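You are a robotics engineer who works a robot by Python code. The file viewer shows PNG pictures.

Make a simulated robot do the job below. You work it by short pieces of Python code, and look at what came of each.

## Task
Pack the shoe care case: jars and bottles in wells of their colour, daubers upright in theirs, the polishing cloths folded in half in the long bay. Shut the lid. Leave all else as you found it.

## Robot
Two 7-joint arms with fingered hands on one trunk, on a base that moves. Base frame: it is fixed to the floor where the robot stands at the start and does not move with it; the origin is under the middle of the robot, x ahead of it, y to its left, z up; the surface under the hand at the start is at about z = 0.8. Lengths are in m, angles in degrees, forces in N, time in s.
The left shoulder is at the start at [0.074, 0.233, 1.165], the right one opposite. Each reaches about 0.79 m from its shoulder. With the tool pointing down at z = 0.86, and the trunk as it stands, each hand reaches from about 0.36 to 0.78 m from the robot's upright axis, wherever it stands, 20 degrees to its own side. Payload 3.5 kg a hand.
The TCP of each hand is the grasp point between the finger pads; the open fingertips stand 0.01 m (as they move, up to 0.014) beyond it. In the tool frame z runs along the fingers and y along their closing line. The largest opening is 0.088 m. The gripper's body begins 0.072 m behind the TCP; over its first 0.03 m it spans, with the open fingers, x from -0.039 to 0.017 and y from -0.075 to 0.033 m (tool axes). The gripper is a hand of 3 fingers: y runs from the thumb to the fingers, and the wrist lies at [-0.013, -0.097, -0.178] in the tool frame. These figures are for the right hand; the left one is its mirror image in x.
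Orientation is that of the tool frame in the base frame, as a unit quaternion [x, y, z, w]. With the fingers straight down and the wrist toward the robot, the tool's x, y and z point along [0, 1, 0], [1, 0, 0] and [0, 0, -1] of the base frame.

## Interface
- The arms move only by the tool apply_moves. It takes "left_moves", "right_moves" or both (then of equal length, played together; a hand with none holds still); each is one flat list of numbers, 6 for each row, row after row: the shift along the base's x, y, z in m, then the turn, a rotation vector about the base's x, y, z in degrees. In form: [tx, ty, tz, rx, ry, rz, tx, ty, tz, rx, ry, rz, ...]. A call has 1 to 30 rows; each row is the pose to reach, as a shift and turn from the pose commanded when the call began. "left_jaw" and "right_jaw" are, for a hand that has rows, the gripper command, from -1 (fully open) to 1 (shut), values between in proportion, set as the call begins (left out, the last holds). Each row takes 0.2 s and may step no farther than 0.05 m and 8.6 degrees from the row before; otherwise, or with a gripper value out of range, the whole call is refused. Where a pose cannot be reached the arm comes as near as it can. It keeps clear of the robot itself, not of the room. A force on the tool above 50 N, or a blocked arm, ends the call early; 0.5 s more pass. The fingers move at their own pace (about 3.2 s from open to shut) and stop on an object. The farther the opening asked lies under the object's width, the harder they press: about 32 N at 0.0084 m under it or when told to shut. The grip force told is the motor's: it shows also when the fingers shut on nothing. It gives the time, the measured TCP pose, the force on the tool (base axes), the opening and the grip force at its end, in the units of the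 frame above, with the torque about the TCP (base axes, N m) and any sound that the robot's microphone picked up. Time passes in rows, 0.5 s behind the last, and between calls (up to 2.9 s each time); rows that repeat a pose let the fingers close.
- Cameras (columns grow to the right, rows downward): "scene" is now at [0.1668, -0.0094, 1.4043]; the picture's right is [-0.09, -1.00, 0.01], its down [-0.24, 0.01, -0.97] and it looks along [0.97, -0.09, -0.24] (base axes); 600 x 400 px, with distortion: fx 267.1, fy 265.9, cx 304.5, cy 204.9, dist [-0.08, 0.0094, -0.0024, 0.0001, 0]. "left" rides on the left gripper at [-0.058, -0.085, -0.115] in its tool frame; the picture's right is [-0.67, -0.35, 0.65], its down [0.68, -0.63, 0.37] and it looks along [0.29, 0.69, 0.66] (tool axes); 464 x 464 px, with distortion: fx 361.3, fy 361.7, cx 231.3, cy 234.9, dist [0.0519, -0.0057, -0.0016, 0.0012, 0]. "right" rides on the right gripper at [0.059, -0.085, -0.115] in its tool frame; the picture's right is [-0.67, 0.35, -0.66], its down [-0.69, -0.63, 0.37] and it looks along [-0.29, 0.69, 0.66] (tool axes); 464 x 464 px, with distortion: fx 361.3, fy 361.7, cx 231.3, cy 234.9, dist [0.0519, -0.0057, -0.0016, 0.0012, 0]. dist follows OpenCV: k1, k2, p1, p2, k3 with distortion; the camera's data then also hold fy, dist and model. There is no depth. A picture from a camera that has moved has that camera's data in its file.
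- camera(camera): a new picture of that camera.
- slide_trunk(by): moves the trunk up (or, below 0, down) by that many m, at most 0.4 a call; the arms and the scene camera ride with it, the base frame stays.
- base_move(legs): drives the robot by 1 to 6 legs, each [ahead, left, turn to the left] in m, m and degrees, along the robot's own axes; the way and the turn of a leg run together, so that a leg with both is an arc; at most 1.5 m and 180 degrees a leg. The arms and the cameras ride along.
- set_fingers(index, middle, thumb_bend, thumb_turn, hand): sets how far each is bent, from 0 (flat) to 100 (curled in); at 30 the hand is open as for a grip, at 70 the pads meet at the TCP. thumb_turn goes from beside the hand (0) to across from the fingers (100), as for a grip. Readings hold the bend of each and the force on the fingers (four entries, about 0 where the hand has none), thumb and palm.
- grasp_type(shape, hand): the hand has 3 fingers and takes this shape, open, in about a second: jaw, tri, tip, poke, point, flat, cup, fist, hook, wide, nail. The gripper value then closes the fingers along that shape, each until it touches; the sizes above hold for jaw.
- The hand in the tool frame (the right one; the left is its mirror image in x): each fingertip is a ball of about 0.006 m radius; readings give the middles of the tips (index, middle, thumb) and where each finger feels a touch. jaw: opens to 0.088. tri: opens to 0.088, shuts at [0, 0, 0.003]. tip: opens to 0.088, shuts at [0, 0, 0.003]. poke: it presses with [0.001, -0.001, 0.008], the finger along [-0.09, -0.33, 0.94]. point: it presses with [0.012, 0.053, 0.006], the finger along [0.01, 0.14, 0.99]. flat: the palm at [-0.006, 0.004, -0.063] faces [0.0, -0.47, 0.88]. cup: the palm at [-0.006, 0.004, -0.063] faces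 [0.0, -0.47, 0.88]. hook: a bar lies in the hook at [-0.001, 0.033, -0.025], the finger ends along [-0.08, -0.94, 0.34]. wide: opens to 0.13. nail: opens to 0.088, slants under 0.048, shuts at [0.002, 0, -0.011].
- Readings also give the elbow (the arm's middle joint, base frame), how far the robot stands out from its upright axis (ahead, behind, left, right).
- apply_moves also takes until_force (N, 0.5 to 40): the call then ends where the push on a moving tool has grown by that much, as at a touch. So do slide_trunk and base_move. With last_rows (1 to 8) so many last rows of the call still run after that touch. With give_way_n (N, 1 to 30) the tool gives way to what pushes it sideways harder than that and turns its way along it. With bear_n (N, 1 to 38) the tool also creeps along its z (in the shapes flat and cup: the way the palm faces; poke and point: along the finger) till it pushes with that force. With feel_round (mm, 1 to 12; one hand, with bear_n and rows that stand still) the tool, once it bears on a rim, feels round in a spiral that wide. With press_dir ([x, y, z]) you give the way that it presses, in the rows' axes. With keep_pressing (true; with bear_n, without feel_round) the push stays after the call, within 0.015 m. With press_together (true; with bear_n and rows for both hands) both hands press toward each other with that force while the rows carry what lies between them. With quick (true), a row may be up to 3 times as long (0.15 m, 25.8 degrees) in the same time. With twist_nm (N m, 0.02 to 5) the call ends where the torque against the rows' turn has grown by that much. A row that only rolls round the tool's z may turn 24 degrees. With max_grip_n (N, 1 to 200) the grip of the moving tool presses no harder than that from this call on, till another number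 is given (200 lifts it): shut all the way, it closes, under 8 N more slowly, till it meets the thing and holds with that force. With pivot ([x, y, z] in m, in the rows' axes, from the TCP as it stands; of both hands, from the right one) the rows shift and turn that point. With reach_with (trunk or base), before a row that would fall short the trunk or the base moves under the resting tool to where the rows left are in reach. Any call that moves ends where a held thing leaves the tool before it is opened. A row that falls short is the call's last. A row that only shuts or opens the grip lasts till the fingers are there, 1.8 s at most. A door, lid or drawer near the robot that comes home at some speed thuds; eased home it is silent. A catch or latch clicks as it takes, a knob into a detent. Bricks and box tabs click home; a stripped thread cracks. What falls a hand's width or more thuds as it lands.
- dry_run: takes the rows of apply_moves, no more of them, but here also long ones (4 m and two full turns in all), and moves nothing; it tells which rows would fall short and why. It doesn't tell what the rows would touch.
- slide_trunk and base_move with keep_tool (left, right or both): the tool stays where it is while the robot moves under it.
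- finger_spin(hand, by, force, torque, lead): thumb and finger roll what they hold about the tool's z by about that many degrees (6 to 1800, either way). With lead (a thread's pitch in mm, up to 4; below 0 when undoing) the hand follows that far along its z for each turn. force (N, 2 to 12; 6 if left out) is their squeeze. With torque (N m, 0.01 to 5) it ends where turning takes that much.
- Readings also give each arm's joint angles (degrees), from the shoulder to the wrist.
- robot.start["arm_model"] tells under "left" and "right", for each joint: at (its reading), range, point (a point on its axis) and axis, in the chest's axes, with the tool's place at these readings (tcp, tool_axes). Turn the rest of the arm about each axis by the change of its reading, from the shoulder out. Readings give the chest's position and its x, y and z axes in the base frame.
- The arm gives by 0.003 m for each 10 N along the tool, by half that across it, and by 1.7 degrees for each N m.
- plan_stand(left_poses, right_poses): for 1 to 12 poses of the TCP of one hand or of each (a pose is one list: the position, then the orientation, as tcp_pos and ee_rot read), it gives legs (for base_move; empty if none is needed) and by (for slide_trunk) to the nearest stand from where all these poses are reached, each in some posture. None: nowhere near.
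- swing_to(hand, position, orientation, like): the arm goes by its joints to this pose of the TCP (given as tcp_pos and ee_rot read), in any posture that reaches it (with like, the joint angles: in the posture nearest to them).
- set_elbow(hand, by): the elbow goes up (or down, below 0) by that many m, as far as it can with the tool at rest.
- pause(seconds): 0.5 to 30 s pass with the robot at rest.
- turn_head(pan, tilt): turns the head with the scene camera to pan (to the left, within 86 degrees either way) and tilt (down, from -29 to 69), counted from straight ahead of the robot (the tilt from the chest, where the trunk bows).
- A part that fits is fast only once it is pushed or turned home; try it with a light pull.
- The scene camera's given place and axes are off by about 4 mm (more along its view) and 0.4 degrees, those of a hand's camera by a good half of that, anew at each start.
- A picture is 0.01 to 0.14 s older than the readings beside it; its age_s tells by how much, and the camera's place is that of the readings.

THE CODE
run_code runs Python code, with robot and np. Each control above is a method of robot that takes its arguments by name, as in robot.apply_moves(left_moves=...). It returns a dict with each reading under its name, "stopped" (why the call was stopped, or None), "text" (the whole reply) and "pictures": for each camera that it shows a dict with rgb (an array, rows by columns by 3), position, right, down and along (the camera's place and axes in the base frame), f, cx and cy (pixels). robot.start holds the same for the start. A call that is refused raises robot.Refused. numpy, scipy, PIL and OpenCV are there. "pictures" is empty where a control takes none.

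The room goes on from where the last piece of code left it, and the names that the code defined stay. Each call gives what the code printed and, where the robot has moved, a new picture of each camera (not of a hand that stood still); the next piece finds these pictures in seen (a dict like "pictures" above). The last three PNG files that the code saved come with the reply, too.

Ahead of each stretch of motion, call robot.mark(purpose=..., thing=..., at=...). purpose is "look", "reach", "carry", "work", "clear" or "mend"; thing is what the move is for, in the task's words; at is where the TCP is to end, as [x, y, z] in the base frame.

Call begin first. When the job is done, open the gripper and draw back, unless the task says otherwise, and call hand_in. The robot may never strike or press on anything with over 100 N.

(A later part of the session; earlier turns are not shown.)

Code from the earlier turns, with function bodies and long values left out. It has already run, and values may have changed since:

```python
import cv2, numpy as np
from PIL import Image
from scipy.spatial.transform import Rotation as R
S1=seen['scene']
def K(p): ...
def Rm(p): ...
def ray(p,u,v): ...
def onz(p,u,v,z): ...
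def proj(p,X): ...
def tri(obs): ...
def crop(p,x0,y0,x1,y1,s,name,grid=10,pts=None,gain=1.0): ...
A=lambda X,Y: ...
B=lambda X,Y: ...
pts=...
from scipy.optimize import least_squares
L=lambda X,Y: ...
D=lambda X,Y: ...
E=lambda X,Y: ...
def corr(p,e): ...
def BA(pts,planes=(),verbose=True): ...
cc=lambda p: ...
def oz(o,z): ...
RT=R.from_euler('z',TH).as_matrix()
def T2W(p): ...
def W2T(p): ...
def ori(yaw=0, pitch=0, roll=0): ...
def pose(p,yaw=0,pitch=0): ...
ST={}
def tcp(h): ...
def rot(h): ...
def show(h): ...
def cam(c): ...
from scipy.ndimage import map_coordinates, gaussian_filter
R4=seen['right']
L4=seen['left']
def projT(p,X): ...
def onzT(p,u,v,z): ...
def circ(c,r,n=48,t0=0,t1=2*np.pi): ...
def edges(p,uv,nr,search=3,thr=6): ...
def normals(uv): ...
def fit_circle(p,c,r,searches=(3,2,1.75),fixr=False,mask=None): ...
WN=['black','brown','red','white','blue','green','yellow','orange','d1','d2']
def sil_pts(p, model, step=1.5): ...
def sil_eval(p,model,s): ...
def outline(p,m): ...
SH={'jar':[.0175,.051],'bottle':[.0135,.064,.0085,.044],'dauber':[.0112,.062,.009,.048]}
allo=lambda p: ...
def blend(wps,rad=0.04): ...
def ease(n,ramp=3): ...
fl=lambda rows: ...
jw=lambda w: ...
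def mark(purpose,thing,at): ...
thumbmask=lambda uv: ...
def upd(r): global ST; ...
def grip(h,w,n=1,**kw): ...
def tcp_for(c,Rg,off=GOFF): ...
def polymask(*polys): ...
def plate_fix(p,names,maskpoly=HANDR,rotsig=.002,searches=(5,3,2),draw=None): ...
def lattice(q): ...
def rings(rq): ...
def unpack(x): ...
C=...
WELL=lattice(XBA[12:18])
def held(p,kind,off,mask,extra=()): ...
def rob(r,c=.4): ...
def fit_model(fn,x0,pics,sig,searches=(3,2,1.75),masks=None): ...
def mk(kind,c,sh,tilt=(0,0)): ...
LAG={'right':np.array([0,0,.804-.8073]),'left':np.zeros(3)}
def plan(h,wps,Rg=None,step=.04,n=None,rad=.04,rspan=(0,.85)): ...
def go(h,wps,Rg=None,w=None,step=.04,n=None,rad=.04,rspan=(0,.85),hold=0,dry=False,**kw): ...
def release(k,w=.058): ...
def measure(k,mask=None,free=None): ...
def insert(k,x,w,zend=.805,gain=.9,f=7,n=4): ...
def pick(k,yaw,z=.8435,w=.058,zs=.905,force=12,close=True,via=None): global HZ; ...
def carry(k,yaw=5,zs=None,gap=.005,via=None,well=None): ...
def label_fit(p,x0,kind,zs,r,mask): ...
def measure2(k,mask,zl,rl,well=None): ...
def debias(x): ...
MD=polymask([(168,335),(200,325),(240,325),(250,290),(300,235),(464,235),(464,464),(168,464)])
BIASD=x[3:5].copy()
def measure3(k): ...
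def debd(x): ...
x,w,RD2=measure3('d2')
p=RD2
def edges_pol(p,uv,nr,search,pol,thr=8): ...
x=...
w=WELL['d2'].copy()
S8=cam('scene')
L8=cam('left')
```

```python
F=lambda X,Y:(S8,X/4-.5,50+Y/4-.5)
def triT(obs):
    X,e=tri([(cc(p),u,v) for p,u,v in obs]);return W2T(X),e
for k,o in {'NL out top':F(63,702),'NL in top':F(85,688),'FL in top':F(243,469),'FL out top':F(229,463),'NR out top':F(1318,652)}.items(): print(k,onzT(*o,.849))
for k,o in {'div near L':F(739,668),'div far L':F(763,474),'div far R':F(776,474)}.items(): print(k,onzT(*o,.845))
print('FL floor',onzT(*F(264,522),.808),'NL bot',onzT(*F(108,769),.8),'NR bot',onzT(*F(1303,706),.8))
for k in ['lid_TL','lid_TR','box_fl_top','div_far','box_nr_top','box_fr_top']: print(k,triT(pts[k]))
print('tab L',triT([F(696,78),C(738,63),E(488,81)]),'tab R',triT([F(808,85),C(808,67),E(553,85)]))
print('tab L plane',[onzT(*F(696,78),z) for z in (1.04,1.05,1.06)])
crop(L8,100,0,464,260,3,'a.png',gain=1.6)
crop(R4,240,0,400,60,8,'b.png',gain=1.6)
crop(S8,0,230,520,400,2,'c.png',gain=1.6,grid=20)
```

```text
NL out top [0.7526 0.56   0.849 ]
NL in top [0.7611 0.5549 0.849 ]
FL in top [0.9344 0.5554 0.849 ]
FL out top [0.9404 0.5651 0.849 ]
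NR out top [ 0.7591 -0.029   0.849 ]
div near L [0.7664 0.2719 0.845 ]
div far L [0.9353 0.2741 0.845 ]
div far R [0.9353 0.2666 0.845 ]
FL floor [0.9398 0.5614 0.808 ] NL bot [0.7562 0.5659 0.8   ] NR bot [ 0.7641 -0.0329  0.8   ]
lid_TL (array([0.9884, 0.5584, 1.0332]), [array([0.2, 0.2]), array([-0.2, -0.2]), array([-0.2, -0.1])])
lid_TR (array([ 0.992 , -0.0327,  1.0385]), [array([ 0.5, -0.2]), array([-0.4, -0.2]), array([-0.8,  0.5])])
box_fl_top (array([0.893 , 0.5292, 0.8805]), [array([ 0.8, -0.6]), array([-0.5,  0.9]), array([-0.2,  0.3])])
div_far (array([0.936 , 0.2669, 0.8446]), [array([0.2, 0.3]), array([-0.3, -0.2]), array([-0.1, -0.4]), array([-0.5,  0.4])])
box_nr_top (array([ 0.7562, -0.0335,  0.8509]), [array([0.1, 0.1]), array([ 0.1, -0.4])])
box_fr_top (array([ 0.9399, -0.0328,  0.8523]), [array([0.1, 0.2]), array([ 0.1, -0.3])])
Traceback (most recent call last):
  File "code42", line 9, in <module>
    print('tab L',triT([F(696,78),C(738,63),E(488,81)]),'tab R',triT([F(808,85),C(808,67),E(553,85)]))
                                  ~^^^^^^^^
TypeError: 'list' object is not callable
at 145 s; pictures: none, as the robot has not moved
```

```python
C=lambda X,Y:(S1,90+X/4-.5,50+Y/4-.5)
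print('tab L',triT([F(696,78),C(738,63),E(488,81)]),'tab R',triT([F(808,85),C(808,67),E(553,85)]))
AM=robot.start['arm_model']
def fk(h,q):
    m=AM[h];M=np.eye(3);t=np.zeros(3);pts_=[]
    for i in range(7):
        ax=np.array(m['axis'][i]);p=np.array(m['point'][i]);pts_.append(M@p+t)
        Ri=R.from_rotvec(ax/np.linalg.norm(ax)*np.radians(q[i]-m['at'][i])).as_matrix()
        t=M@(p-Ri@p)+t;M=M@Ri
    return M@np.array(m['tcp'])+t,M@np.array(m['tool_axes']).T,np.array(pts_)
def chest(a,b,yaw=0):
    Z=R.from_euler('z',yaw,degrees=True).as_matrix()
    return np.array([a,b,0])+Z@np.array([.0585,0,1.0376]),Z@R.from_euler('y',16.6,degrees=True).as_matrix()
def ik(h,ch,p,Rg,q0):
    c,M=ch;pc=M.T@(np.array(p)-c);Rc=M.T@RT.T@Rg;rg=np.array(AM[h]['range'])
    def f(q):
        x,Q,_=fk(h,q);lim=np.maximum(0,12-np.minimum(q-rg[:,0],rg[:,1]-q))
        return np.r_[(x-pc)*1000,np.degrees(R.from_matrix(Q@Rc.T).as_rotvec())*3,(q-q0)*.004,lim*.03]
    s=least_squares(f,np.clip(q0,rg[:,0]+.1,rg[:,1]-.1),bounds=(rg[:,0],rg[:,1]),max_nfev=60)
    return s.x,np.linalg.norm(s.fun[:6]),np.minimum(s.x-rg[:,0],rg[:,1]-s.x).min(),fk(h,s.x)[2]@M.T+c
c0=W2T([.185,.1031,0]);print('base',c0)
x,Q,_=fk('right',np.array(ST['right_joint angles']));c,M=chest(c0[0],c0[1],21);print(M@x+c,tcp('right'))
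q0=np.array([88,95,-76,120,-140,75,-125.])
for a in (.08,.11,.14,.16):
    print('base a',a);q=q0
    for p,pt in [([.568,-.105,.81],0),([.568,-.105,.98],0),([.75,-.105,.98],10),([.91,-.105,.97],10),([.91,-.105,.91],15),([.80,-.105,.84],20)]:
        q,e,mg,P=ik('right',chest(a,0),p,ori(0,pt),q);print('  ',p,pt,np.round(q),round(e,1),round(mg),'elbow',P[3].round(2))
```

```text
tab L (array([1.0217, 0.2969, 1.0463]), [array([0.7, 0.6]), array([-0.1,  0.2]), array([-0.3, -0.5])]) tab R (array([1.028 , 0.2394, 1.046 ]), [array([0.3, 0.1]), array([0.3, 0.2]), array([-0.4, -0.3])])
base [0.1358 0.1626 0.    ]
[0.9012 0.01   0.8591] [0.9035 0.0092 0.8568]
base a 0.08
   [0.568, -0.105, 0.81] 0 [ 114.   58. -104.  130. -156.   84.  -94.] 0.0 8 elbow [ 0.46 -0.37  1.12]
   [0.568, -0.105, 0.98] 0 [ 130.   68.  -89.  127. -129.   92. -117.] 0.0 17 elbow [ 0.41 -0.4   1.2 ]
   [0.75, -0.105, 0.98] 10 [ 122.   56.  -92.   92. -134.   75. -128.] 0.0 30 elbow [ 0.45 -0.35  1.16]
   [0.91, -0.105, 0.97] 10 [ 117.   20. -100.   13.  -94.   56. -172.] 7.9 0 elbow [ 0.49 -0.18  1.09]
   [0.91, -0.105, 0.91] 15 [ 110.   13. -102.    3.  -89.   48. -172.] 4.5 0 elbow [ 0.49 -0.15  1.04]
   [0.8, -0.105, 0.84] 20 [ 108.    7. -138.    2.  -64.   63. -172.] 90.5 0 elbow [ 0.49 -0.14  1.01]
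base a 0.11
   [0.568, -0.105, 0.81] 0 [ 119.   57. -110.  136. -157.   84.  -87.] 0.0 7 elbow [ 0.49 -0.36  1.14]
   [0.568, -0.105, 0.98] 0 [ 135.   69.  -92.  133. -127.   92. -113.] 0.0 11 elbow [ 0.43 -0.4   1.21]
   [0.75, -0.105, 0.98] 10 [ 127.   59.  -97.  100. -133.   74. -122.] 0.0 31 elbow [ 0.47 -0.36  1.18]
   [0.91, -0.105, 0.97] 10 [ 116.   33.  -88.   40. -118.   62. -156.] 0.0 16 elbow [ 0.53 -0.24  1.11]
   [0.91, -0.105, 0.91] 15 [ 110.   36.  -90.   52. -131.   54. -138.] 0.0 33 elbow [ 0.53 -0.27  1.08]
   [0.8, -0.105, 0.84] 20 [ 123.   45. -122.   94. -159.   55.  -80.] 0.0 5 elbow [ 0.51 -0.3   1.14]
base a 0.14
   [0.568, -0.105, 0.81] 0 [ 125.   54. -116.  141. -158.   85.  -78.] 0.0 3 elbow [ 0.52 -0.34  1.16]
   [0.568, -0.105, 0.98] 0 [ 145.   70. -100.  138. -122.   87. -105.] 0.0 6 elbow [ 0.44 -0.39  1.24]
   [0.75, -0.105, 0.98] 10 [ 137.   60. -109.  108. -130.   69. -112.] 0.0 33 elbow [ 0.48 -0.35  1.22]
   [0.91, -0.105, 0.97] 10 [ 122.   40. -101.   57. -114.   59. -142.] 0.0 30 elbow [ 0.54 -0.27  1.14]
   [0.91, -0.105, 0.91] 15 [ 116.   42. -102.   66. -130.   52. -124.] 0.0 34 elbow [ 0.55 -0.29  1.12]
   [0.8, -0.105, 0.84] 20 [ 130.   43. -130.  102. -161.   57.  -70.] 0.0 3 elbow [ 0.53 -0.29  1.17]
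base a 0.16
   [0.568, -0.105, 0.81] 0 [ 147.   37. -138.  144. -156.   65.  -47.] 0.0 0 elbow [ 0.51 -0.24  1.24]
   [0.568, -0.105, 0.98] 0 [ 159.   67. -113.  142. -116.   77.  -98.] 0.0 2 elbow [ 0.43 -0.38  1.28]
   [0.75, -0.105, 0.98] 10 [ 147.   58. -120.  112. -126.   62. -104.] 0.0 23 elbow [ 0.48 -0.34  1.25]
   [0.91, -0.105, 0.97] 10 [ 129.   43. -112.   66. -109.   54. -134.] 0.0 35 elbow [ 0.55 -0.28  1.17]
   [0.91, -0.105, 0.91] 15 [ 123.   43. -113.   74. -128.   49. -113.] 0.0 34 elbow [ 0.56 -0.29  1.15]
   [0.8, -0.105, 0.84] 20 [ 134.   42. -135.  107. -163.   58.  -63.] 0.0 1 elbow [ 0.54 -0.28  1.19]
at 145 s; pictures: none, as the robot has not moved
```

```python
def chest(a,b,yaw=0,dz=0):
    Z=R.from_euler('z',yaw,degrees=True).as_matrix();u=dz/.1
    return np.array([a,b,0])+Z@np.array([.0585-.0415*u,0,1.0376+.11*u]),Z@R.from_euler('y',16.6-8.4*u,degrees=True).as_matrix()
PS=[([.568,-.105,.81],0),([.568,-.105,.96],0),([.89,-.105,.96],8),([.89,-.105,.91],10),([.80,-.105,.84],10),([.80,-.105,.84],20)]
for dz in (0,.05,.1):
  for a in (.10,.13,.16):
    o=[]
    for p,pt in PS:
        q,e,mg,P=ik('right',chest(a,0,0,dz),p,ori(0,pt),q0);o.append(f"e{e:.0f} m{mg:.0f} q4={q[3]:.0f} q5={q[4]:.0f} q7={q[6]:.0f}")
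    print(dz,a,' | '.join(o))
```

```text
0 0.1 e0 m7 q4=134 q5=-157 q7=-89 | e0 m12 q4=132 q5=-139 q7=-120 | e0 m13 q4=43 q5=-133 q7=-159 | e0 m21 q4=50 q5=-140 q7=-151 | e0 m12 q4=85 q5=-152 q7=-124 | e0 m5 q4=92 q5=-159 q7=-88
0 0.13 e0 m4 q4=140 q5=-158 q7=-81 | e0 m6 q4=138 q5=-139 q7=-117 | e0 m20 q4=60 q5=-138 q7=-152 | e0 m22 q4=64 q5=-142 q7=-143 | e0 m11 q4=94 q5=-153 q7=-116 | e0 m2 q4=100 q5=-162 q7=-81
0 0.16 e0 m0 q4=144 q5=-156 q7=-47 | e0 m1 q4=143 q5=-139 q7=-114 | e0 m26 q4=72 q5=-138 q7=-144 | e0 m20 q4=76 q5=-144 q7=-136 | e0 m10 q4=102 q5=-154 q7=-108 | e0 m0 q4=107 q5=-164 q7=-71
0.05 0.1 e0 m3 q4=126 q5=-161 q7=-77 | e0 m13 q4=131 q5=-147 q7=-115 | e0 m10 q4=28 q5=-126 q7=-162 | e0 m18 q4=34 q5=-136 q7=-154 | e0 m11 q4=75 q5=-153 q7=-120 | e0 m3 q4=81 q5=-161 q7=-78
0.05 0.13 e0 m0 q4=131 q5=-164 q7=-70 | e0 m7 q4=137 q5=-148 q7=-112 | e0 m23 q4=51 q5=-135 q7=-149 | e0 m21 q4=54 q5=-143 q7=-143 | e0 m10 q4=85 q5=-154 q7=-109 | e0 m0 q4=90 q5=-164 q7=-62
0.05 0.16 e1 m0 q4=136 q5=-164 q7=-43 | e0 m2 q4=142 q5=-150 q7=-109 | e0 m24 q4=66 q5=-140 q7=-142 | e0 m18 q4=68 q5=-146 q7=-135 | e0 m9 q4=94 q5=-155 q7=-99 | e4 m0 q4=97 q5=-164 q7=-43
0.1 0.1 e0 m0 q4=115 q5=-164 q7=-65 | e0 m11 q4=126 q5=-153 q7=-109 | e12 m6 q4=11 q5=-102 q7=-166 | e13 m9 q4=11 q5=-137 q7=-162 | e0 m12 q4=61 q5=-152 q7=-120 | e0 m2 q4=67 q5=-162 q7=-71
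0.1 0.13 e4 m0 q4=120 q5=-164 q7=-45 | e0 m11 q4=132 q5=-153 q7=-103 | e0 m19 q4=36 q5=-131 q7=-153 | e0 m25 q4=35 q5=-138 q7=-147 | e0 m10 q4=72 q5=-154 q7=-106 | e1 m0 q4=77 q5=-164 q7=-42
0.1 0.16 e8 m0 q4=124 q5=-164 q7=-37 | e0 m6 q4=138 q5=-154 q7=-96 | e0 m26 q4=55 q5=-138 q7=-142 | e0 m18 q4=55 q5=-146 q7=-135 | e0 m8 q4=82 q5=-156 q7=-93 | e6 m0 q4=85 q5=-164 q7=-42
at 145 s; pictures: none, as the robot has not moved
```

```python
G=lambda X,Y:(S8,X/2-.5,230+Y/2-.5)
CL={}
for k,o in {'gFL':[C(684,565),L(752,465)],'gFR':pts['grey_FR'],'gNL':pts['grey_NL'],'gNR':[C(979,932),(S8,355.3,380.3)],'yFR':pts['yel_FR'],'yNR':pts['yel_NR'],'yFL':[(L4,253.5,241),C(333,512)],'yNL':[C(128,763)],'pFL':pts['pink_FL'],'pNL':[D(135,634),(S8,378.5,372.5)],'pNR':[D(815,750),(S8,495.5,341.5)],'pFR':[D(709,240),(S8,428,241.3)]}.items():
    v=[onzT(*q,.801)[:2] for q in o];CL[k]=np.mean(v,0);print(k,v)
p=tcp('right')
wps=[[p[0]-.003,p[1],.925],[.80,.06,.99],[.60,.226,1.0]]
print(go('right',wps,ori(21),dry=True,rspan=(.25,.9)))
mark('clear','dauber',wps[-1])
r=go('right',wps,ori(21),rspan=(.25,.9),rad=[.03,.08],step=.04)
b0=np.array(r['robot x, y, heading']);tgt=T2W([.11,.1365,0]);d=tgt[:2]-b0[:2]
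print(b0,tgt,d)
```

```text
gFL [array([0.6938, 0.2599]), array([0.6942, 0.2592])]
gFR [array([0.6921, 0.0094]), array([0.6926, 0.0105]), array([0.6909, 0.0071])]
gNL [array([0.4436, 0.2614]), array([0.4442, 0.2623])]
gNR [array([0.4425, 0.0112]), array([0.4408, 0.0137])]
yFR [array([0.6897, 0.2989]), array([0.6922, 0.2992]), array([0.6905, 0.296 ])]
yNR [array([0.4403, 0.301 ]), array([0.4416, 0.3019])]
yFL [array([0.693 , 0.5476]), array([0.6926, 0.5478])]
yNL [array([0.4419, 0.5521])]
pFL [array([ 0.6957, -0.0318]), array([ 0.6949, -0.0305]), array([ 0.6935, -0.0327])]
pNL [array([ 0.4437, -0.0286]), array([ 0.4436, -0.0275])]
pNR [array([ 0.4421, -0.2794]), array([ 0.4411, -0.2792])]
pFR [array([ 0.6939, -0.2813]), array([ 0.6921, -0.2823])]
every row is in reach
right T [0.5994 0.2261 1.0011] rv [-0.2 -0.  20.8] F [-1.6 -0.7 -0.4] w 0.0289 g 0.0 ff [0.1, 0.1, 0.0, 0.0, 0.1, 0.1] q [118.8, 67.8, -68.0, 131.5, -135.8, 112.4, -125.8] elb [ 0.5956 -0.0949  1.163 ] t 149.3
[ 0.185   0.1031 -0.3   ] [0.1516 0.088  0.    ] [-0.0334 -0.0151]
at 149 s; pictures: scene, right
```

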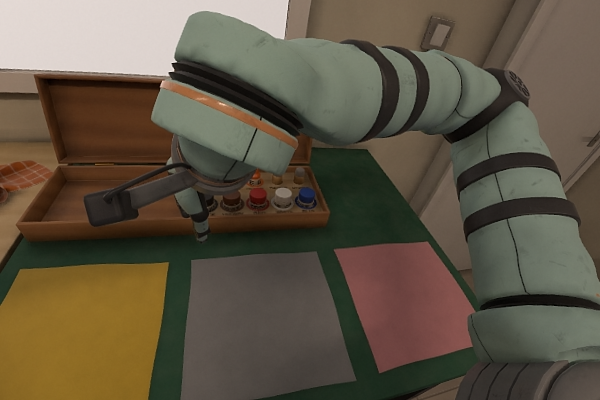

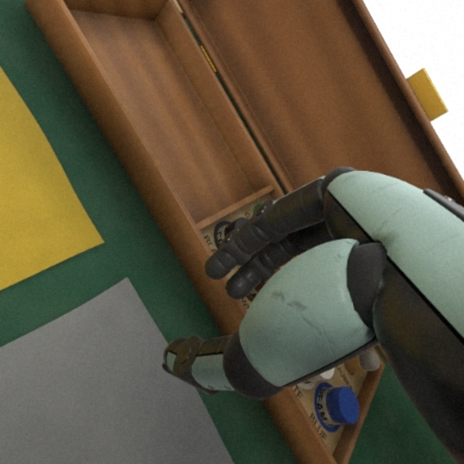

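```python
R9=seen['right'];R9['cam']='right'
def base():
    ax=np.array(ST['chest axes']);hd=np.degrees(np.arctan2(-ax[1][0],ax[1][1]))
    return W2T([*ST['robot x, y, heading'][:2],0])[:2],hd+21
def drive(a,b,yaw=0,**kw):
    c,hd=base();d=R.from_euler('z',-hd,degrees=True).as_matrix()@np.array([a-c[0],b-c[1],0])
    r=upd(robot.base_move(legs=[[float(d[0]),float(d[1]),float(yaw-hd)]],**kw));print('base',base(),r['robot x, y, heading']);show('left');show('right');return r
mark('reach','grey polishing cloth',[.568,.0315,1.0])
r=drive(.11,.1365)
r=upd(robot.turn_head(pan=0,tilt=35))
```

```text
base (array([0.1048, 0.1394]), np.float64(0.12004487489956972)) [0.1478, 0.0926, -21.1]
left T [0.5407 0.2432 1.0177] rv [0.1 0.2 0.1] F [-0.2 -0.3 -0.5] w 0.0877 g 0.0 ff [0.0, 0.0, 0.0, 0.0, 0.0, 0.1] q [134.7, 69.6, -81.0, 133.0, 120.1, -102.7, 125.7] elb [0.4152 0.5396 1.214 ] t 151.0
right T [0.5622 0.0369 1.0008] rv [-0.2 -0.  -0.1] F [-0.8 -1.2  0.8] w 0.0289 g 0.1 ff [0.1, 0.1, 0.0, 0.0, 0.0, 0.0] q [118.8, 67.7, -68.0, 131.5, -135.8, 112.3, -125.8] elb [ 0.4445 -0.2621  1.1631] t 151.0
at 152 s; pictures: scene, right, left
```

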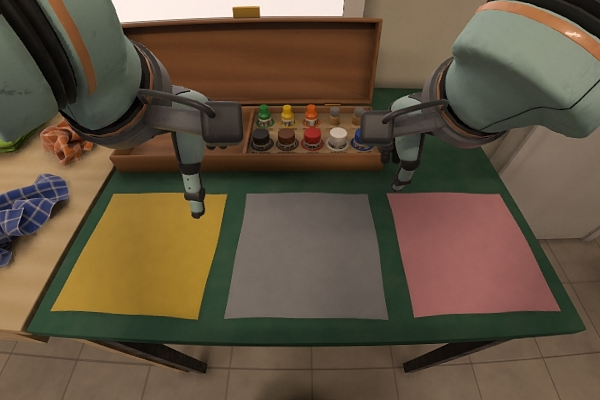

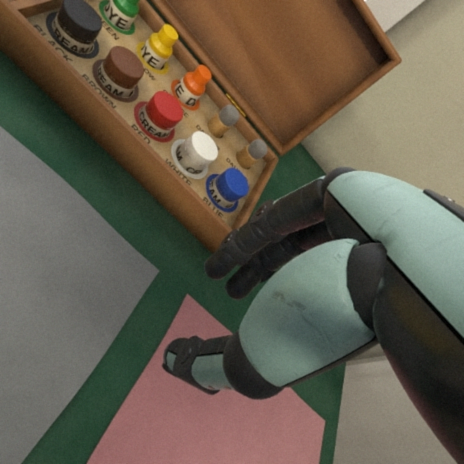

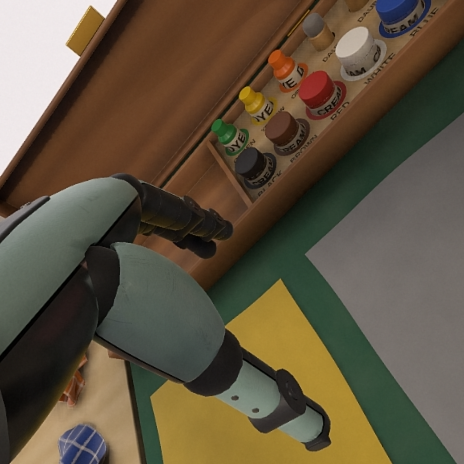

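```python
S10=seen['scene'];S10['cam']='scene';R10=seen['right'];R10['cam']='right';L10=seen['left'];L10['cam']='left'
def topview(p,a0,a1,b0,b1,z,res=.001,name=None,gain=1.5,grid=.05):
    aa=np.arange(a1,a0,-res);bb=np.arange(b1,b0,-res);A_,B_=np.meshgrid(aa,bb,indexing='ij')
    X=np.stack([A_.ravel(),B_.ravel(),np.full(A_.size,z)],1)@RT.T;q=cc(p)
    c=(X-q['position'])@Rm(q);xn=c[:,0]/c[:,2];yn=c[:,1]/c[:,2];r2=xn**2+yn**2;k1,k2,p1,p2,k3=q['dist']
    f=1+k1*r2+k2*r2**2;u=(xn*f+2*p1*xn*yn+p2*(r2+2*xn**2))*q['f']+q['cx'];v=(yn*f+p1*(r2+2*yn**2)+2*p2*xn*yn)*q['fy']+q['cy']
    u[(c[:,2]<.01)|(r2>3)]=-10
    im=cv2.remap(p['rgb'],u.reshape(A_.shape).astype(np.float32),v.reshape(A_.shape).astype(np.float32),cv2.INTER_CUBIC)
    raw=im.copy();im=np.clip(im*float(gain),0,255).astype(np.uint8)
    if name:
        for a in np.arange(np.ceil(a0/grid)*grid,a1,grid):
            y=int(round((a1-a)/res));cv2.putText(im,f'{a:.2f}',(2,y+4),0,.4,(255,255,0),1)
            for b in np.arange(np.ceil(b0/grid)*grid,b1,grid):
                x=int(round((b1-b)/res));cv2.drawMarker(im,(x,y),(0,255,255),0,5,1)
        for b in np.arange(np.ceil(b0/grid)*grid,b1,grid): cv2.putText(im,f'{b:.2f}',(int((b1-b)/res)-14,12),0,.4,(255,255,0),1)
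        Image.fromarray(im).save(name)
    return raw,aa,bb
raw,aa,bb=topview(S10,.38,.78,-.34,.62,.801,res=.00075,name='a.png')
f_=gaussian_filter(raw.astype(float),(1,1,0));nong=(f_[...,0]>f_[...,1]*.85)
OUT={}
for k,bc in [('grey',.137),('yellow',.425),('pink',-.154)]:
    j=np.argmin(abs(bb-bc));i=np.argmin(abs(aa-.568));o=[]
    for db in (.105,0,-.105):
        jj=np.argmin(abs(bb-bc-db));col=nong[:,jj];up=i
        while col[up]:up-=1
        dn=i
        while col[dn]:dn+=1
        o.append((round(aa[dn],4),round(aa[up],4),round((aa[dn]+aa[up])/2,4)))
    row=nong[i];l=j
    while row[l]:l-=1
    r_=j
    while row[r_]:r_+=1
    print(k,np.array(o).tolist(),bb[l].round(4),bb[r_].round(4));OUT[k]=(o[0][2],o[2][2],bb[l],bb[r_])
def go2(wl,wr,Rl=None,Rr=None,w=None,step=.035,n=None,rad=.04,rspan=(0,.85),hold=0,dry=False,**kw):
    if n is None: n=max(len(plan('left',wl,Rl,step,None,rad,rspan)),len(plan('right',wr,Rr,step,None,rad,rspan)))
    a={}
    for h,wp,Rg in (('left',wl,Rl),('right',wr,Rr)):
        rows=plan(h,wp,Rg,step,n,rad,rspan)
        if hold: rows=np.vstack([rows]+[rows[-1:]]*hold)
        a[h+'_moves']=fl(rows)
    if dry: return robot.dry_run(**a)['text']
    if w is not None: a['left_jaw']=a['right_jaw']=jw(w)
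    r=upd(robot.apply_moves(**a,**kw));LAG['left']=np.zeros(3);LAG['right']=np.zeros(3);show('left');show('right');return r
al,ar,bl,br=OUT['grey']
print(go2([[al,bl-.021,.815],[al,bl-.021,.96],[.89,bl-.021,.96],[.80,bl-.021,.84]],[[ar,br+.021,.815],[ar,br+.021,.96],[.89,br+.021,.96],[.80,br+.021,.84]],ori(0),ori(0),dry=True,step=.06))
```

```text
grey [[0.4425, 0.696, 0.5692], [0.4432, 0.6997, 0.5715], [0.441, 0.6952, 0.5681]] 0.2607 0.0057
yellow [[0.441, 0.6975, 0.5692], [0.4417, 0.6997, 0.5707], [0.4395, 0.6945, 0.567]] 0.5517 0.2945
pink [[0.4425, 0.7305, 0.5865], [0.4432, 0.7027, 0.573], [0.4402, 0.699, 0.5696]] -0.028 -0.2875
every row is in reach
left fingertips at the last pose, as now bent (base frame): [[0.876, -0.085, 0.839], [0.882, -0.072, 0.838], [0.785, -0.045, 0.84]]
right fingertips at the last pose, as now bent (base frame): [[0.778, -0.264, 0.836], [0.773, -0.279, 0.836], [0.735, -0.253, 0.837]]
at 152 s; pictures: scene, a.png
```

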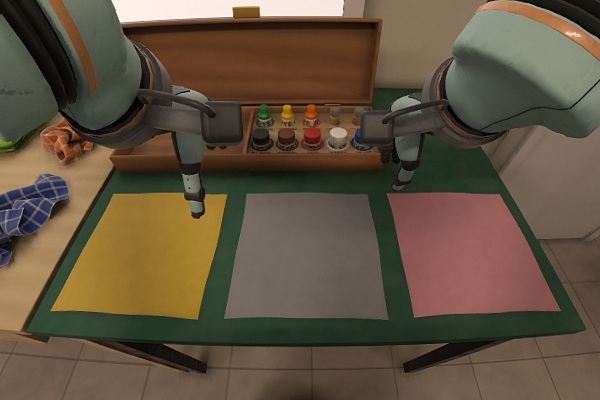

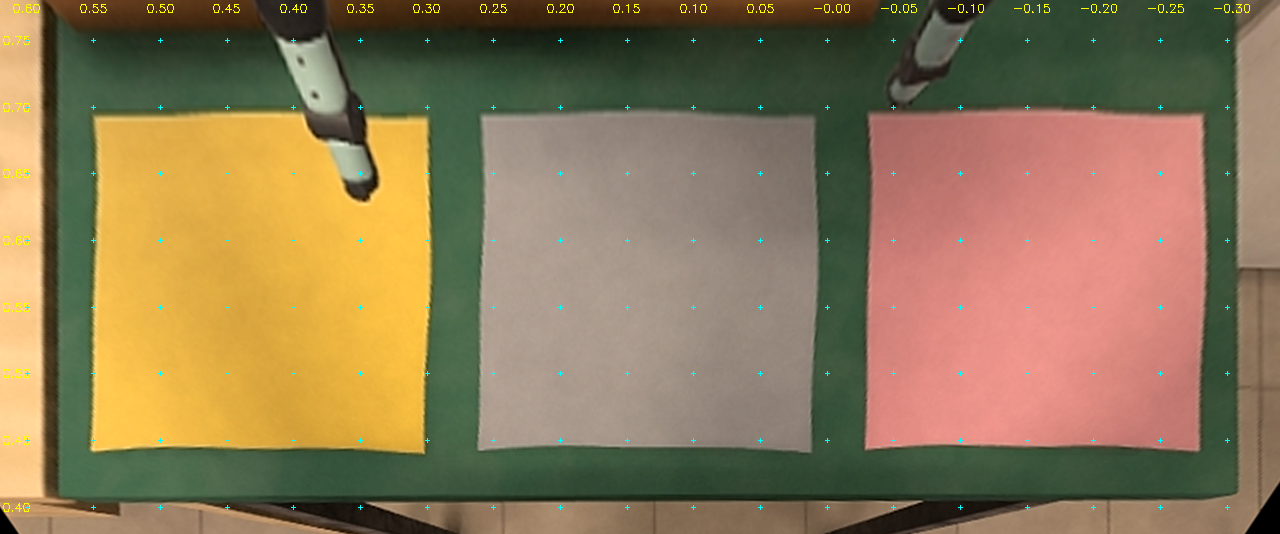

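```python
mark('reach','grey polishing cloth',[.569,.0275,.81])
r=go2([[.569,.2395,.88],[.569,.2395,.8145]],[[.568,.0275,.88],[.568,.0275,.8145]],ori(0),ori(0),w=.046,step=.03)
print(r['left_fingertips'],r['right_fingertips'])
def still2(n,**kw):
    r=upd(robot.apply_moves(left_moves=[0.]*6*n,right_moves=[0.]*6*n,**kw));show('left');show('right');print(r['left_fingertips'],r['right_fingertips']);return r
mark('work','grey polishing cloth',[.568,.0275,.81])
r=still2(4,bear_n=7)
print(r['text'])
```

```text
left T [0.5683 0.2395 0.8158] rv [-0.1 -0.2 -0. ] F [ 0.7 -0.7  0. ] w 0.0449 g 0.0 ff [0.0, 0.1, 0.1, 0.1, 0.0, 0.0] q [106.0, 58.3, -93.3, 135.2, 77.2, -96.7, 138.1] elb [0.4819 0.5245 1.09  ] t 155.4
right T [0.5678 0.0273 0.8142] rv [-0.1  0.1 -0.1] F [ 0.6 -0.7  0.4] w 0.0433 g 0.2 ff [0.0, 0.1, 0.0, 0.0, 0.0, 0.0] q [99.9, 61.9, -87.9, 136.8, -164.1, 99.4, -105.9] elb [ 0.4723 -0.2621  1.071 ] t 155.4
[[-0.0049, 0.0289, 0.0026], [0.0095, 0.0288, 0.0035], [-0.0002, -0.0296, 0.0031]] [[0.0042, 0.0281, 0.0046], [-0.0103, 0.0289, 0.0035], [0.0, -0.0292, 0.0038]]
left T [0.5676 0.2395 0.8096] rv [-0.1 -0.3 -0. ] F [0.4 0.4 6.5] w 0.0449 g 0.0 ff [0.1, 0.0, 0.0, 0.1, 0.0, 0.0] q [105.0, 57.8, -93.7, 134.9, 75.8, -96.6, 138.4] elb [0.4824 0.5237 1.084 ] t 156.5
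right T [0.5675 0.0271 0.811 ] rv [-0.1 -0.1 -0.1] F [ 0.1 -0.9  6.1] w 0.0456 g 0.1 ff [0.0, 0.0, 0.0, 0.0, 0.0, 0.0] q [99.4, 61.7, -88.3, 136.6, -164.7, 99.1, -105.7] elb [ 0.4723 -0.2621  1.069 ] t 156.5
[[-0.0049, 0.0289, 0.0026], [0.0095, 0.0288, 0.0035], [0.0005, -0.0299, 0.0015]] [[0.0042, 0.0281, 0.0046], [-0.0082, 0.0289, 0.0036], [0.0, -0.0292, 0.0038]]
clock: 156.5
left_tcp_pos: [0.6157, 0.0202, 0.8096]
left_ee_rot: [0.824, 0.566, 0.001, 0.003]
left_ft_force: [0.5, 0.2, 6.5]
left_mean force: [0.28, -0.46, 1.73]
left_ft_torque: [-0.03, 0.01, 0.03]
left_gripper_width: 0.0449
left_grip_force: 0.0
left_shape: jaw
left_bend: [49.0, 49.0, 50.0, 100.0]
left_finger forces: [0.1, 0.0, 0.0, 0.1, 0.0, 0.0]
left_fingertips: [[-0.0049, 0.0289, 0.0026], [0.0095, 0.0288, 0.0035], [0.0005, -0.0299, 0.0015]]
left_joint angles: [105.0, 57.8, -93.7, 134.9, 75.8, -96.6, 138.4]
left_elbow: [0.638, 0.316, 1.084]
right_tcp_pos: [0.5395, -0.1781, 0.811]
right_ee_rot: [0.825, 0.566, 0.0, 0.001]
right_ft_force: [-0.2, -0.9, 6.1]
right_mean force: [-0.03, -0.38, 4.15]
right_ft_torque: [0.13, 0.31, -0.06]
right_gripper_width: 0.0456
right_grip_force: 0.1
right_shape: jaw
right_bend: [49.0, 49.0, 49.0, 100.0]
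right_finger forces: [0.0, 0.0, 0.0, 0.0, 0.0, 0.0]
right_fingertips: [[0.0042, 0.0281, 0.0046], [-0.0082, 0.0289, 0.0036], [0.0, -0.0292, 0.0038]]
right_joint angles: [99.4, 61.7, -88.3, 136.6, -164.7, 99.1, -105.7]
right_elbow: [0.347, -0.414, 1.069]
left joints allow a turn about the tool's z of: [60.0, -30.0]
right joints allow a turn about the tool's z of: [320.0, -60.0]
trunk travel left (down, up): [-0.125, 0.33]
robot x, y, heading: [0.1479, 0.0926, -21.1]
stands out: [0.52, 0.24, 0.45, 0.47]
chest position: [0.2026, 0.0736, 1.038]
chest axes: [[0.8956, -0.3413, -0.2852], [0.3562, 0.9344, 0.0002], [0.2664, -0.1017, 0.9585]]
head pan, tilt: [0.0, 35.1]
at 157 s; pictures: scene, right, left
```

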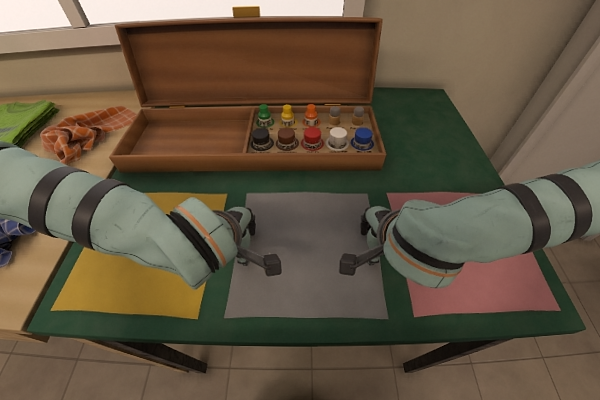

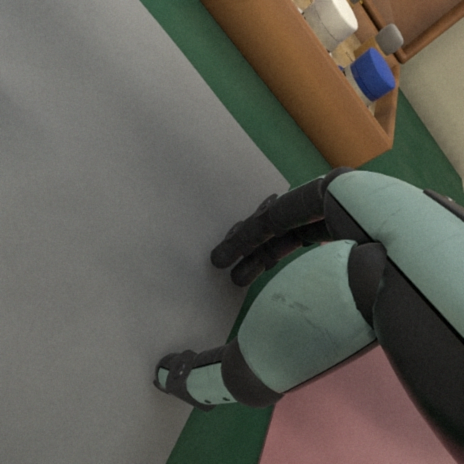

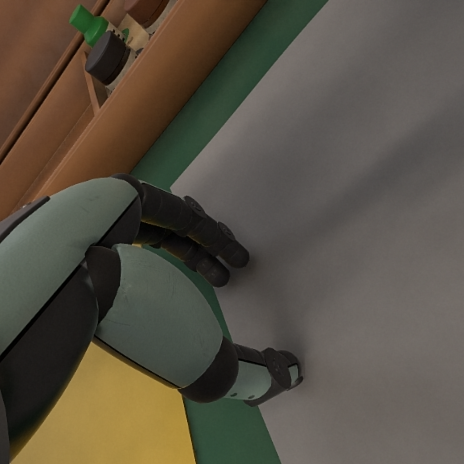

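```python
r=still2(11,bear_n=7,left_jaw=1,right_jaw=1,max_grip_n=25)
print(r.get('left_touch'),r.get('right_touch'))
S=cam('scene');topview(S,.38,.78,-.1,.37,.803,res=.0006,name='a.png')
```

```text
STOPPED: stopped in row 1 (left hand): the held thing left the tool; the commanded pose is now the measured one
left T [0.5679 0.2389 0.809 ] rv [-0.2 -0.3 -0. ] F [-0.3  1.2  7.1] w 0.0051 g 0.1 ff [0.0, 0.0, 0.0, 0.0, 0.1, 0.0] q [105.0, 57.7, -93.7, 134.9, 75.8, -96.7, 138.4] elb [0.4837 0.5231 1.084 ] t 158.9
right T [0.5668 0.0273 0.8111] rv [-0.1  0.1 -0.1] F [-1.5  0.8  0.3] w 0.0168 g 24.5 ff [0.0, 0.0, 0.1, 0.0, 0.0, 0.1] q [99.6, 61.6, -88.3, 136.7, -164.6, 99.3, -105.6] elb [ 0.4729 -0.2609  1.069 ] t 158.9
[[-0.0039, 0.0013, 0.0031], [0.0086, 0.0089, 0.0036], [0.0012, -0.0078, 0.0015]] [[0.0037, 0.0069, 0.0008], [-0.0096, 0.0127, -0.0001], [-0.0009, 0.0029, -0.0043]]
None None
at 160 s; pictures: scene, right, left, a.png
```

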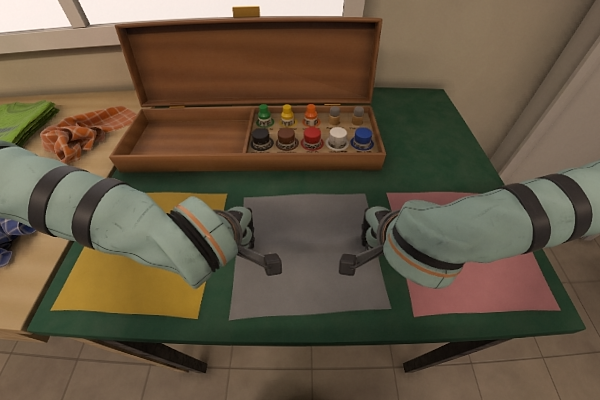

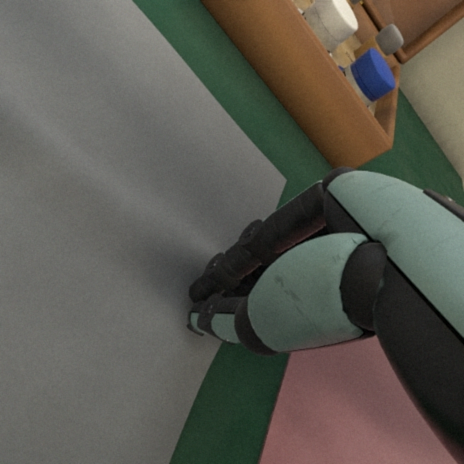

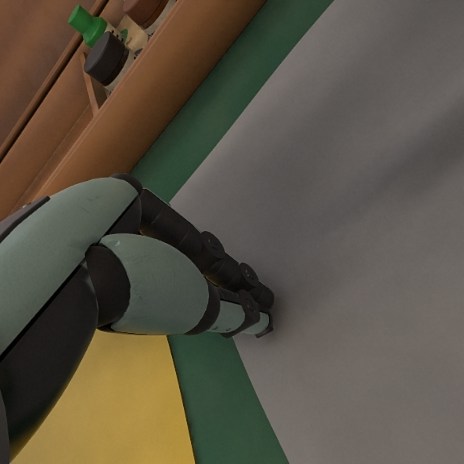

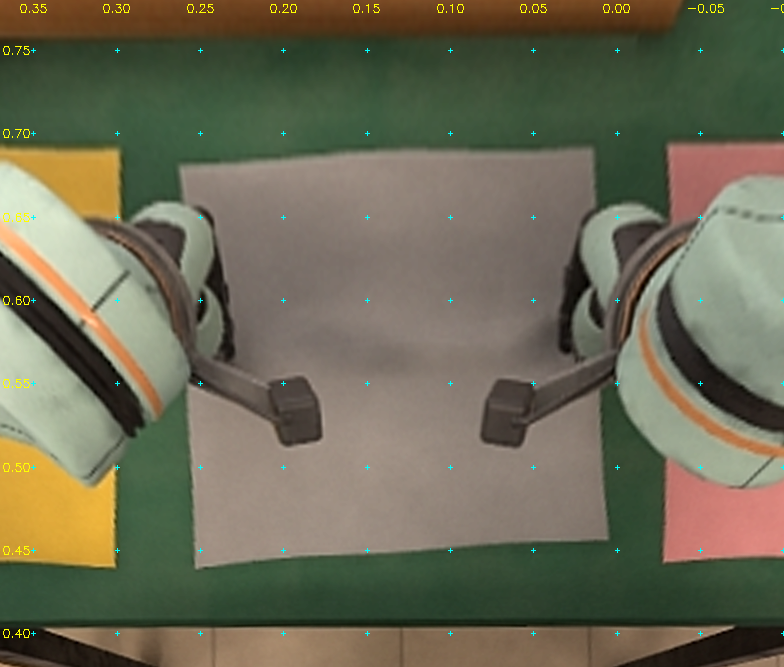

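```python
pr=cam('right');pl=cam('left')
crop(pr,130,200,330,400,5,'a.png',gain=2)
crop(pl,140,200,340,400,5,'b.png',gain=2)
crop(S,200,180,420,330,6,'c.png',gain=1.8)
print(ST['text'])
```

```text
clock: 158.9
left_tcp_pos: [0.6158, 0.0195, 0.809]
left_ee_rot: [0.824, 0.566, 0.0, 0.003]
left_ft_force: [0.1, 1.2, 7.1]
left_ft_torque: [-0.19, 0.0, -0.18]
left_gripper_width: 0.0051
left_grip_force: 0.1
left_shape: jaw
left_bend: [71.0, 68.0, 67.0, 100.0]
left_finger forces: [0.0, 0.0, 0.0, 0.0, 0.1, 0.0]
left_fingertips: [[-0.0039, 0.0013, 0.0031], [0.0086, 0.0089, 0.0036], [0.0012, -0.0078, 0.0015]]
left_joint angles: [105.0, 57.7, -93.7, 134.9, 75.8, -96.7, 138.4]
left_elbow: [0.639, 0.315, 1.084]
right_tcp_pos: [0.5389, -0.1776, 0.8111]
right_ee_rot: [0.825, 0.566, -0.001, 0.0]
right_ft_force: [-1.1, 1.3, 0.3]
right_ft_torque: [-0.08, 0.07, -0.09]
right_gripper_width: 0.0168
right_grip_force: 24.5
right_shape: jaw
right_bend: [71.0, 66.0, 82.0, 100.0]
right_finger forces: [0.0, 0.0, 0.1, 0.0, 0.0, 0.1]
right_fingertips: [[0.0037, 0.0069, 0.0008], [-0.0096, 0.0127, -0.0001], [-0.0009, 0.0029, -0.0043]]
right_joint angles: [99.6, 61.6, -88.3, 136.7, -164.6, 99.3, -105.6]
right_elbow: [0.348, -0.413, 1.069]
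left joints allow a turn about the tool's z of: [60.0, -20.0]
right joints allow a turn about the tool's z of: [320.0, -60.0]
trunk travel left (down, up): [-0.124, 0.33]
robot x, y, heading: [0.1478, 0.0926, -21.1]
stands out: [0.51, 0.24, 0.45, 0.47]
chest position: [0.2028, 0.0734, 1.0378]
chest axes: [[0.8955, -0.3412, -0.2857], [0.3561, 0.9344, 0.0003], [0.2668, -0.102, 0.9583]]
head pan, tilt: [0.0, 35.1]
stopped in row 1 (left hand): the held thing left the tool; the commanded pose is now the measured one
at 160 s; pictures: a.png, b.png, c.png
```

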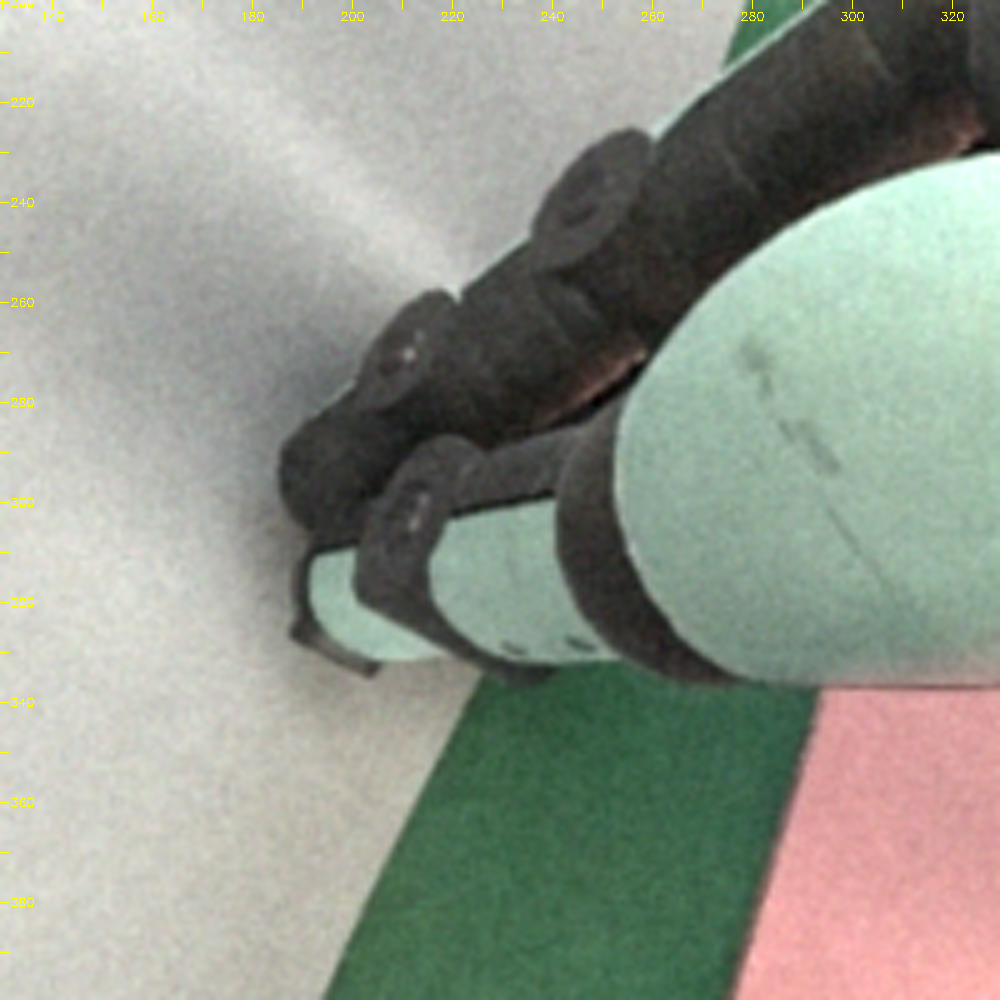

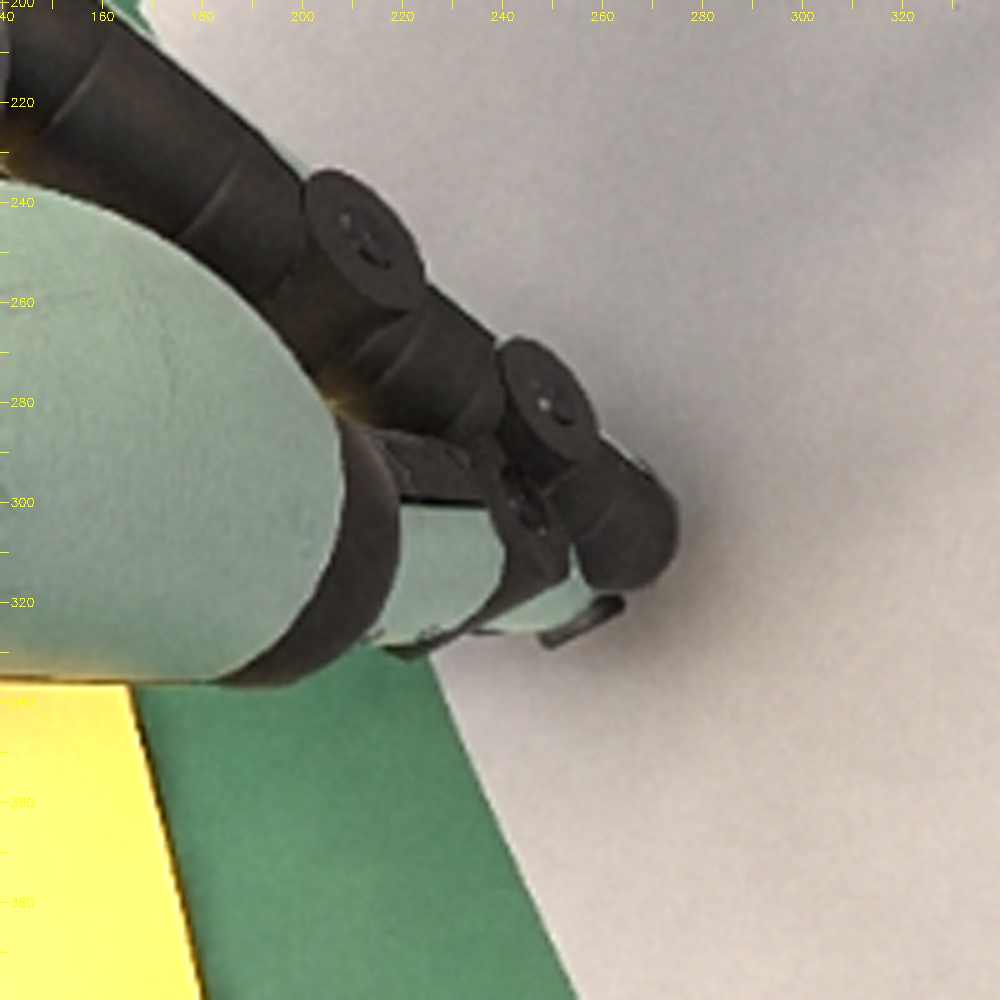

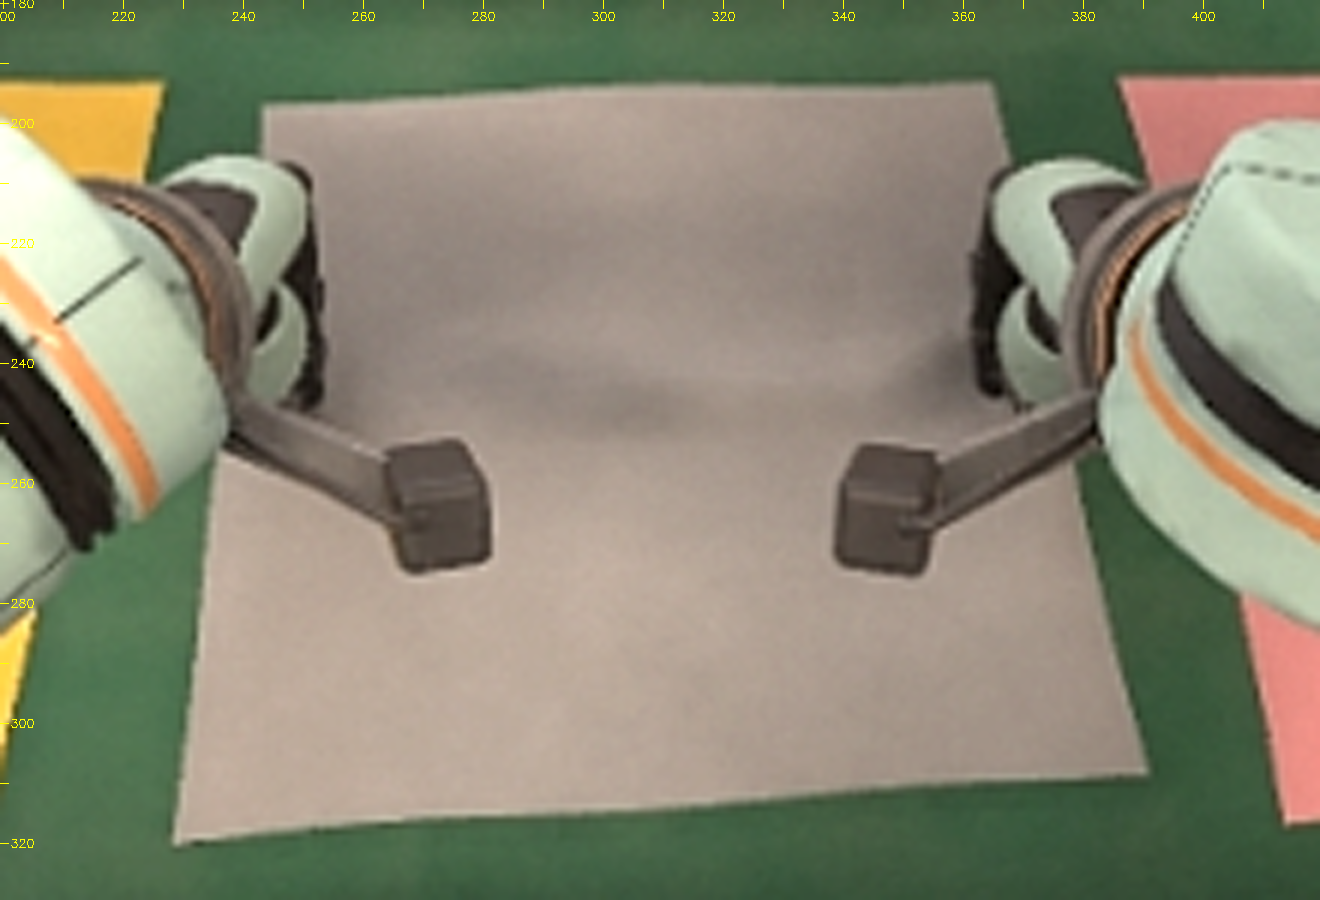

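```python
r=still2(1,left_jaw=1,right_jaw=1,max_grip_n=25)
mark('carry','grey polishing cloth',[.568,.0275,.845])
pl_,pr_=tcp('left'),tcp('right')
r=go2([pl_+[0,0,.035]],[pr_+[0,0,.035]],step=.012)
print(r['left_fingertips'],r['right_fingertips'])
```

```text
left T [0.5665 0.2388 0.8092] rv [-0.2 -0.1 -0. ] F [-4.3 -0.3  6.8] w 0.0 g 25.0 ff [0.0, 0.0, 0.0, 0.1, 0.0, 0.0] q [105.0, 57.7, -93.6, 134.9, 76.0, -96.6, 138.4] elb [0.4837 0.5231 1.084 ] t 160.7
right T [0.5664 0.0273 0.8112] rv [-0.1 -0.1 -0.1] F [-1.2 -0.9  1. ] w 0.0 g 25.0 ff [0.0, 0.0, 0.1, 0.1, 0.1, 0.1] q [99.5, 61.6, -88.3, 136.7, -164.6, 99.2, -105.6] elb [ 0.4729 -0.2609  1.069 ] t 160.7
[[-0.0052, -0.003, 0.0016], [0.0064, 0.0041, 0.0022], [0.0022, 0.0007, 0.0025]] [[0.0061, 0.001, 0.0037], [-0.0081, 0.0021, 0.0032], [-0.0015, 0.0021, 0.0013]]
left T [0.568  0.2395 0.8412] rv [-0.1 -0.1 -0. ] F [ 0.3 -0.7 -0.2] w 0.0 g 2.6 ff [0.0, 0.0, 0.1, 0.0, 0.0, 0.0] q [109.4, 60.0, -91.3, 136.0, 82.4, -97.0, 136.7] elb [0.4769 0.5269 1.107 ] t 162.5
right T [0.5676 0.0277 0.8464] rv [-0.1 -0.1 -0.1] F [-0.7  0.1 -1.5] w 0.0 g 3.2 ff [0.0, 0.0, 0.0, 0.0, 0.1, 0.0] q [103.8, 63.9, -85.0, 137.8, -158.2, 100.5, -108.2] elb [ 0.4676 -0.2639  1.091 ] t 162.5
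[[-0.0061, 0.0001, 0.0032], [0.0096, 0.005, 0.0028], [0.0035, -0.0001, 0.0019]] [[0.0072, 0.0016, 0.003], [-0.0103, 0.0021, 0.004], [-0.0017, -0.0011, 0.0008]]
at 163 s; pictures: scene, right, left
```

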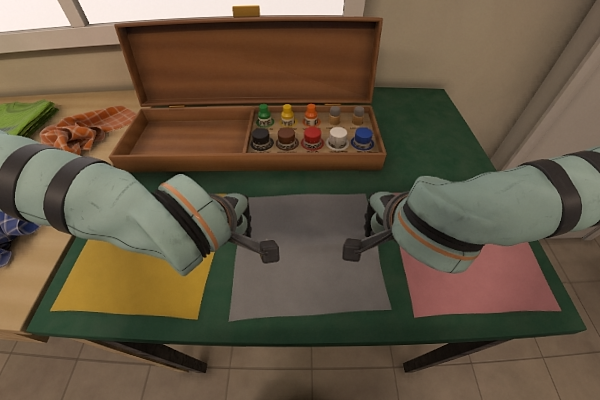

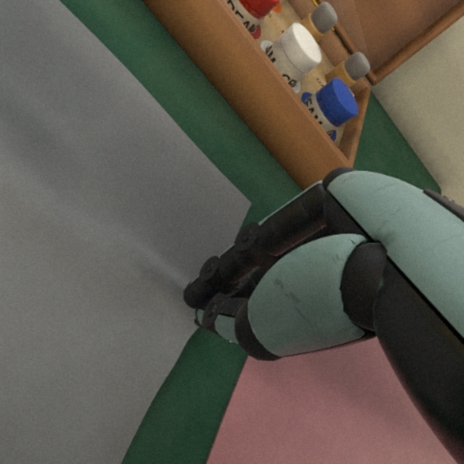

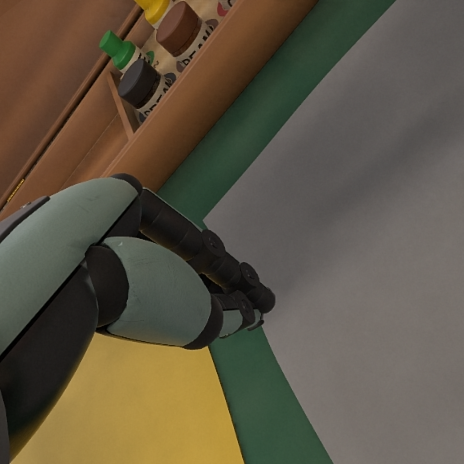

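```python
pr=cam('right');pl=cam('left');S=cam('scene')
def enh(p,x0,y0,x1,y1,s,name,lo=2,hi=98):
    im=p['rgb'][y0:y1,x0:x1].astype(float);im=gaussian_filter(im,(.8,.8,0));a,b=np.percentile(im,lo),np.percentile(im,hi)
    im=np.clip((im-a)/(b-a)*255,0,255).astype(np.uint8);Image.fromarray(cv2.resize(im,None,fx=s,fy=s,interpolation=cv2.INTER_CUBIC)).save(name)
enh(pr,0,0,300,464,2,'a.png',15,99);enh(pl,164,0,464,464,2,'b.png',15,99)
topview(S,.38,.78,-.1,.37,.802,res=.0006,name='c.png')
```

```text
at 163 s; pictures: a.png, b.png, c.png
```

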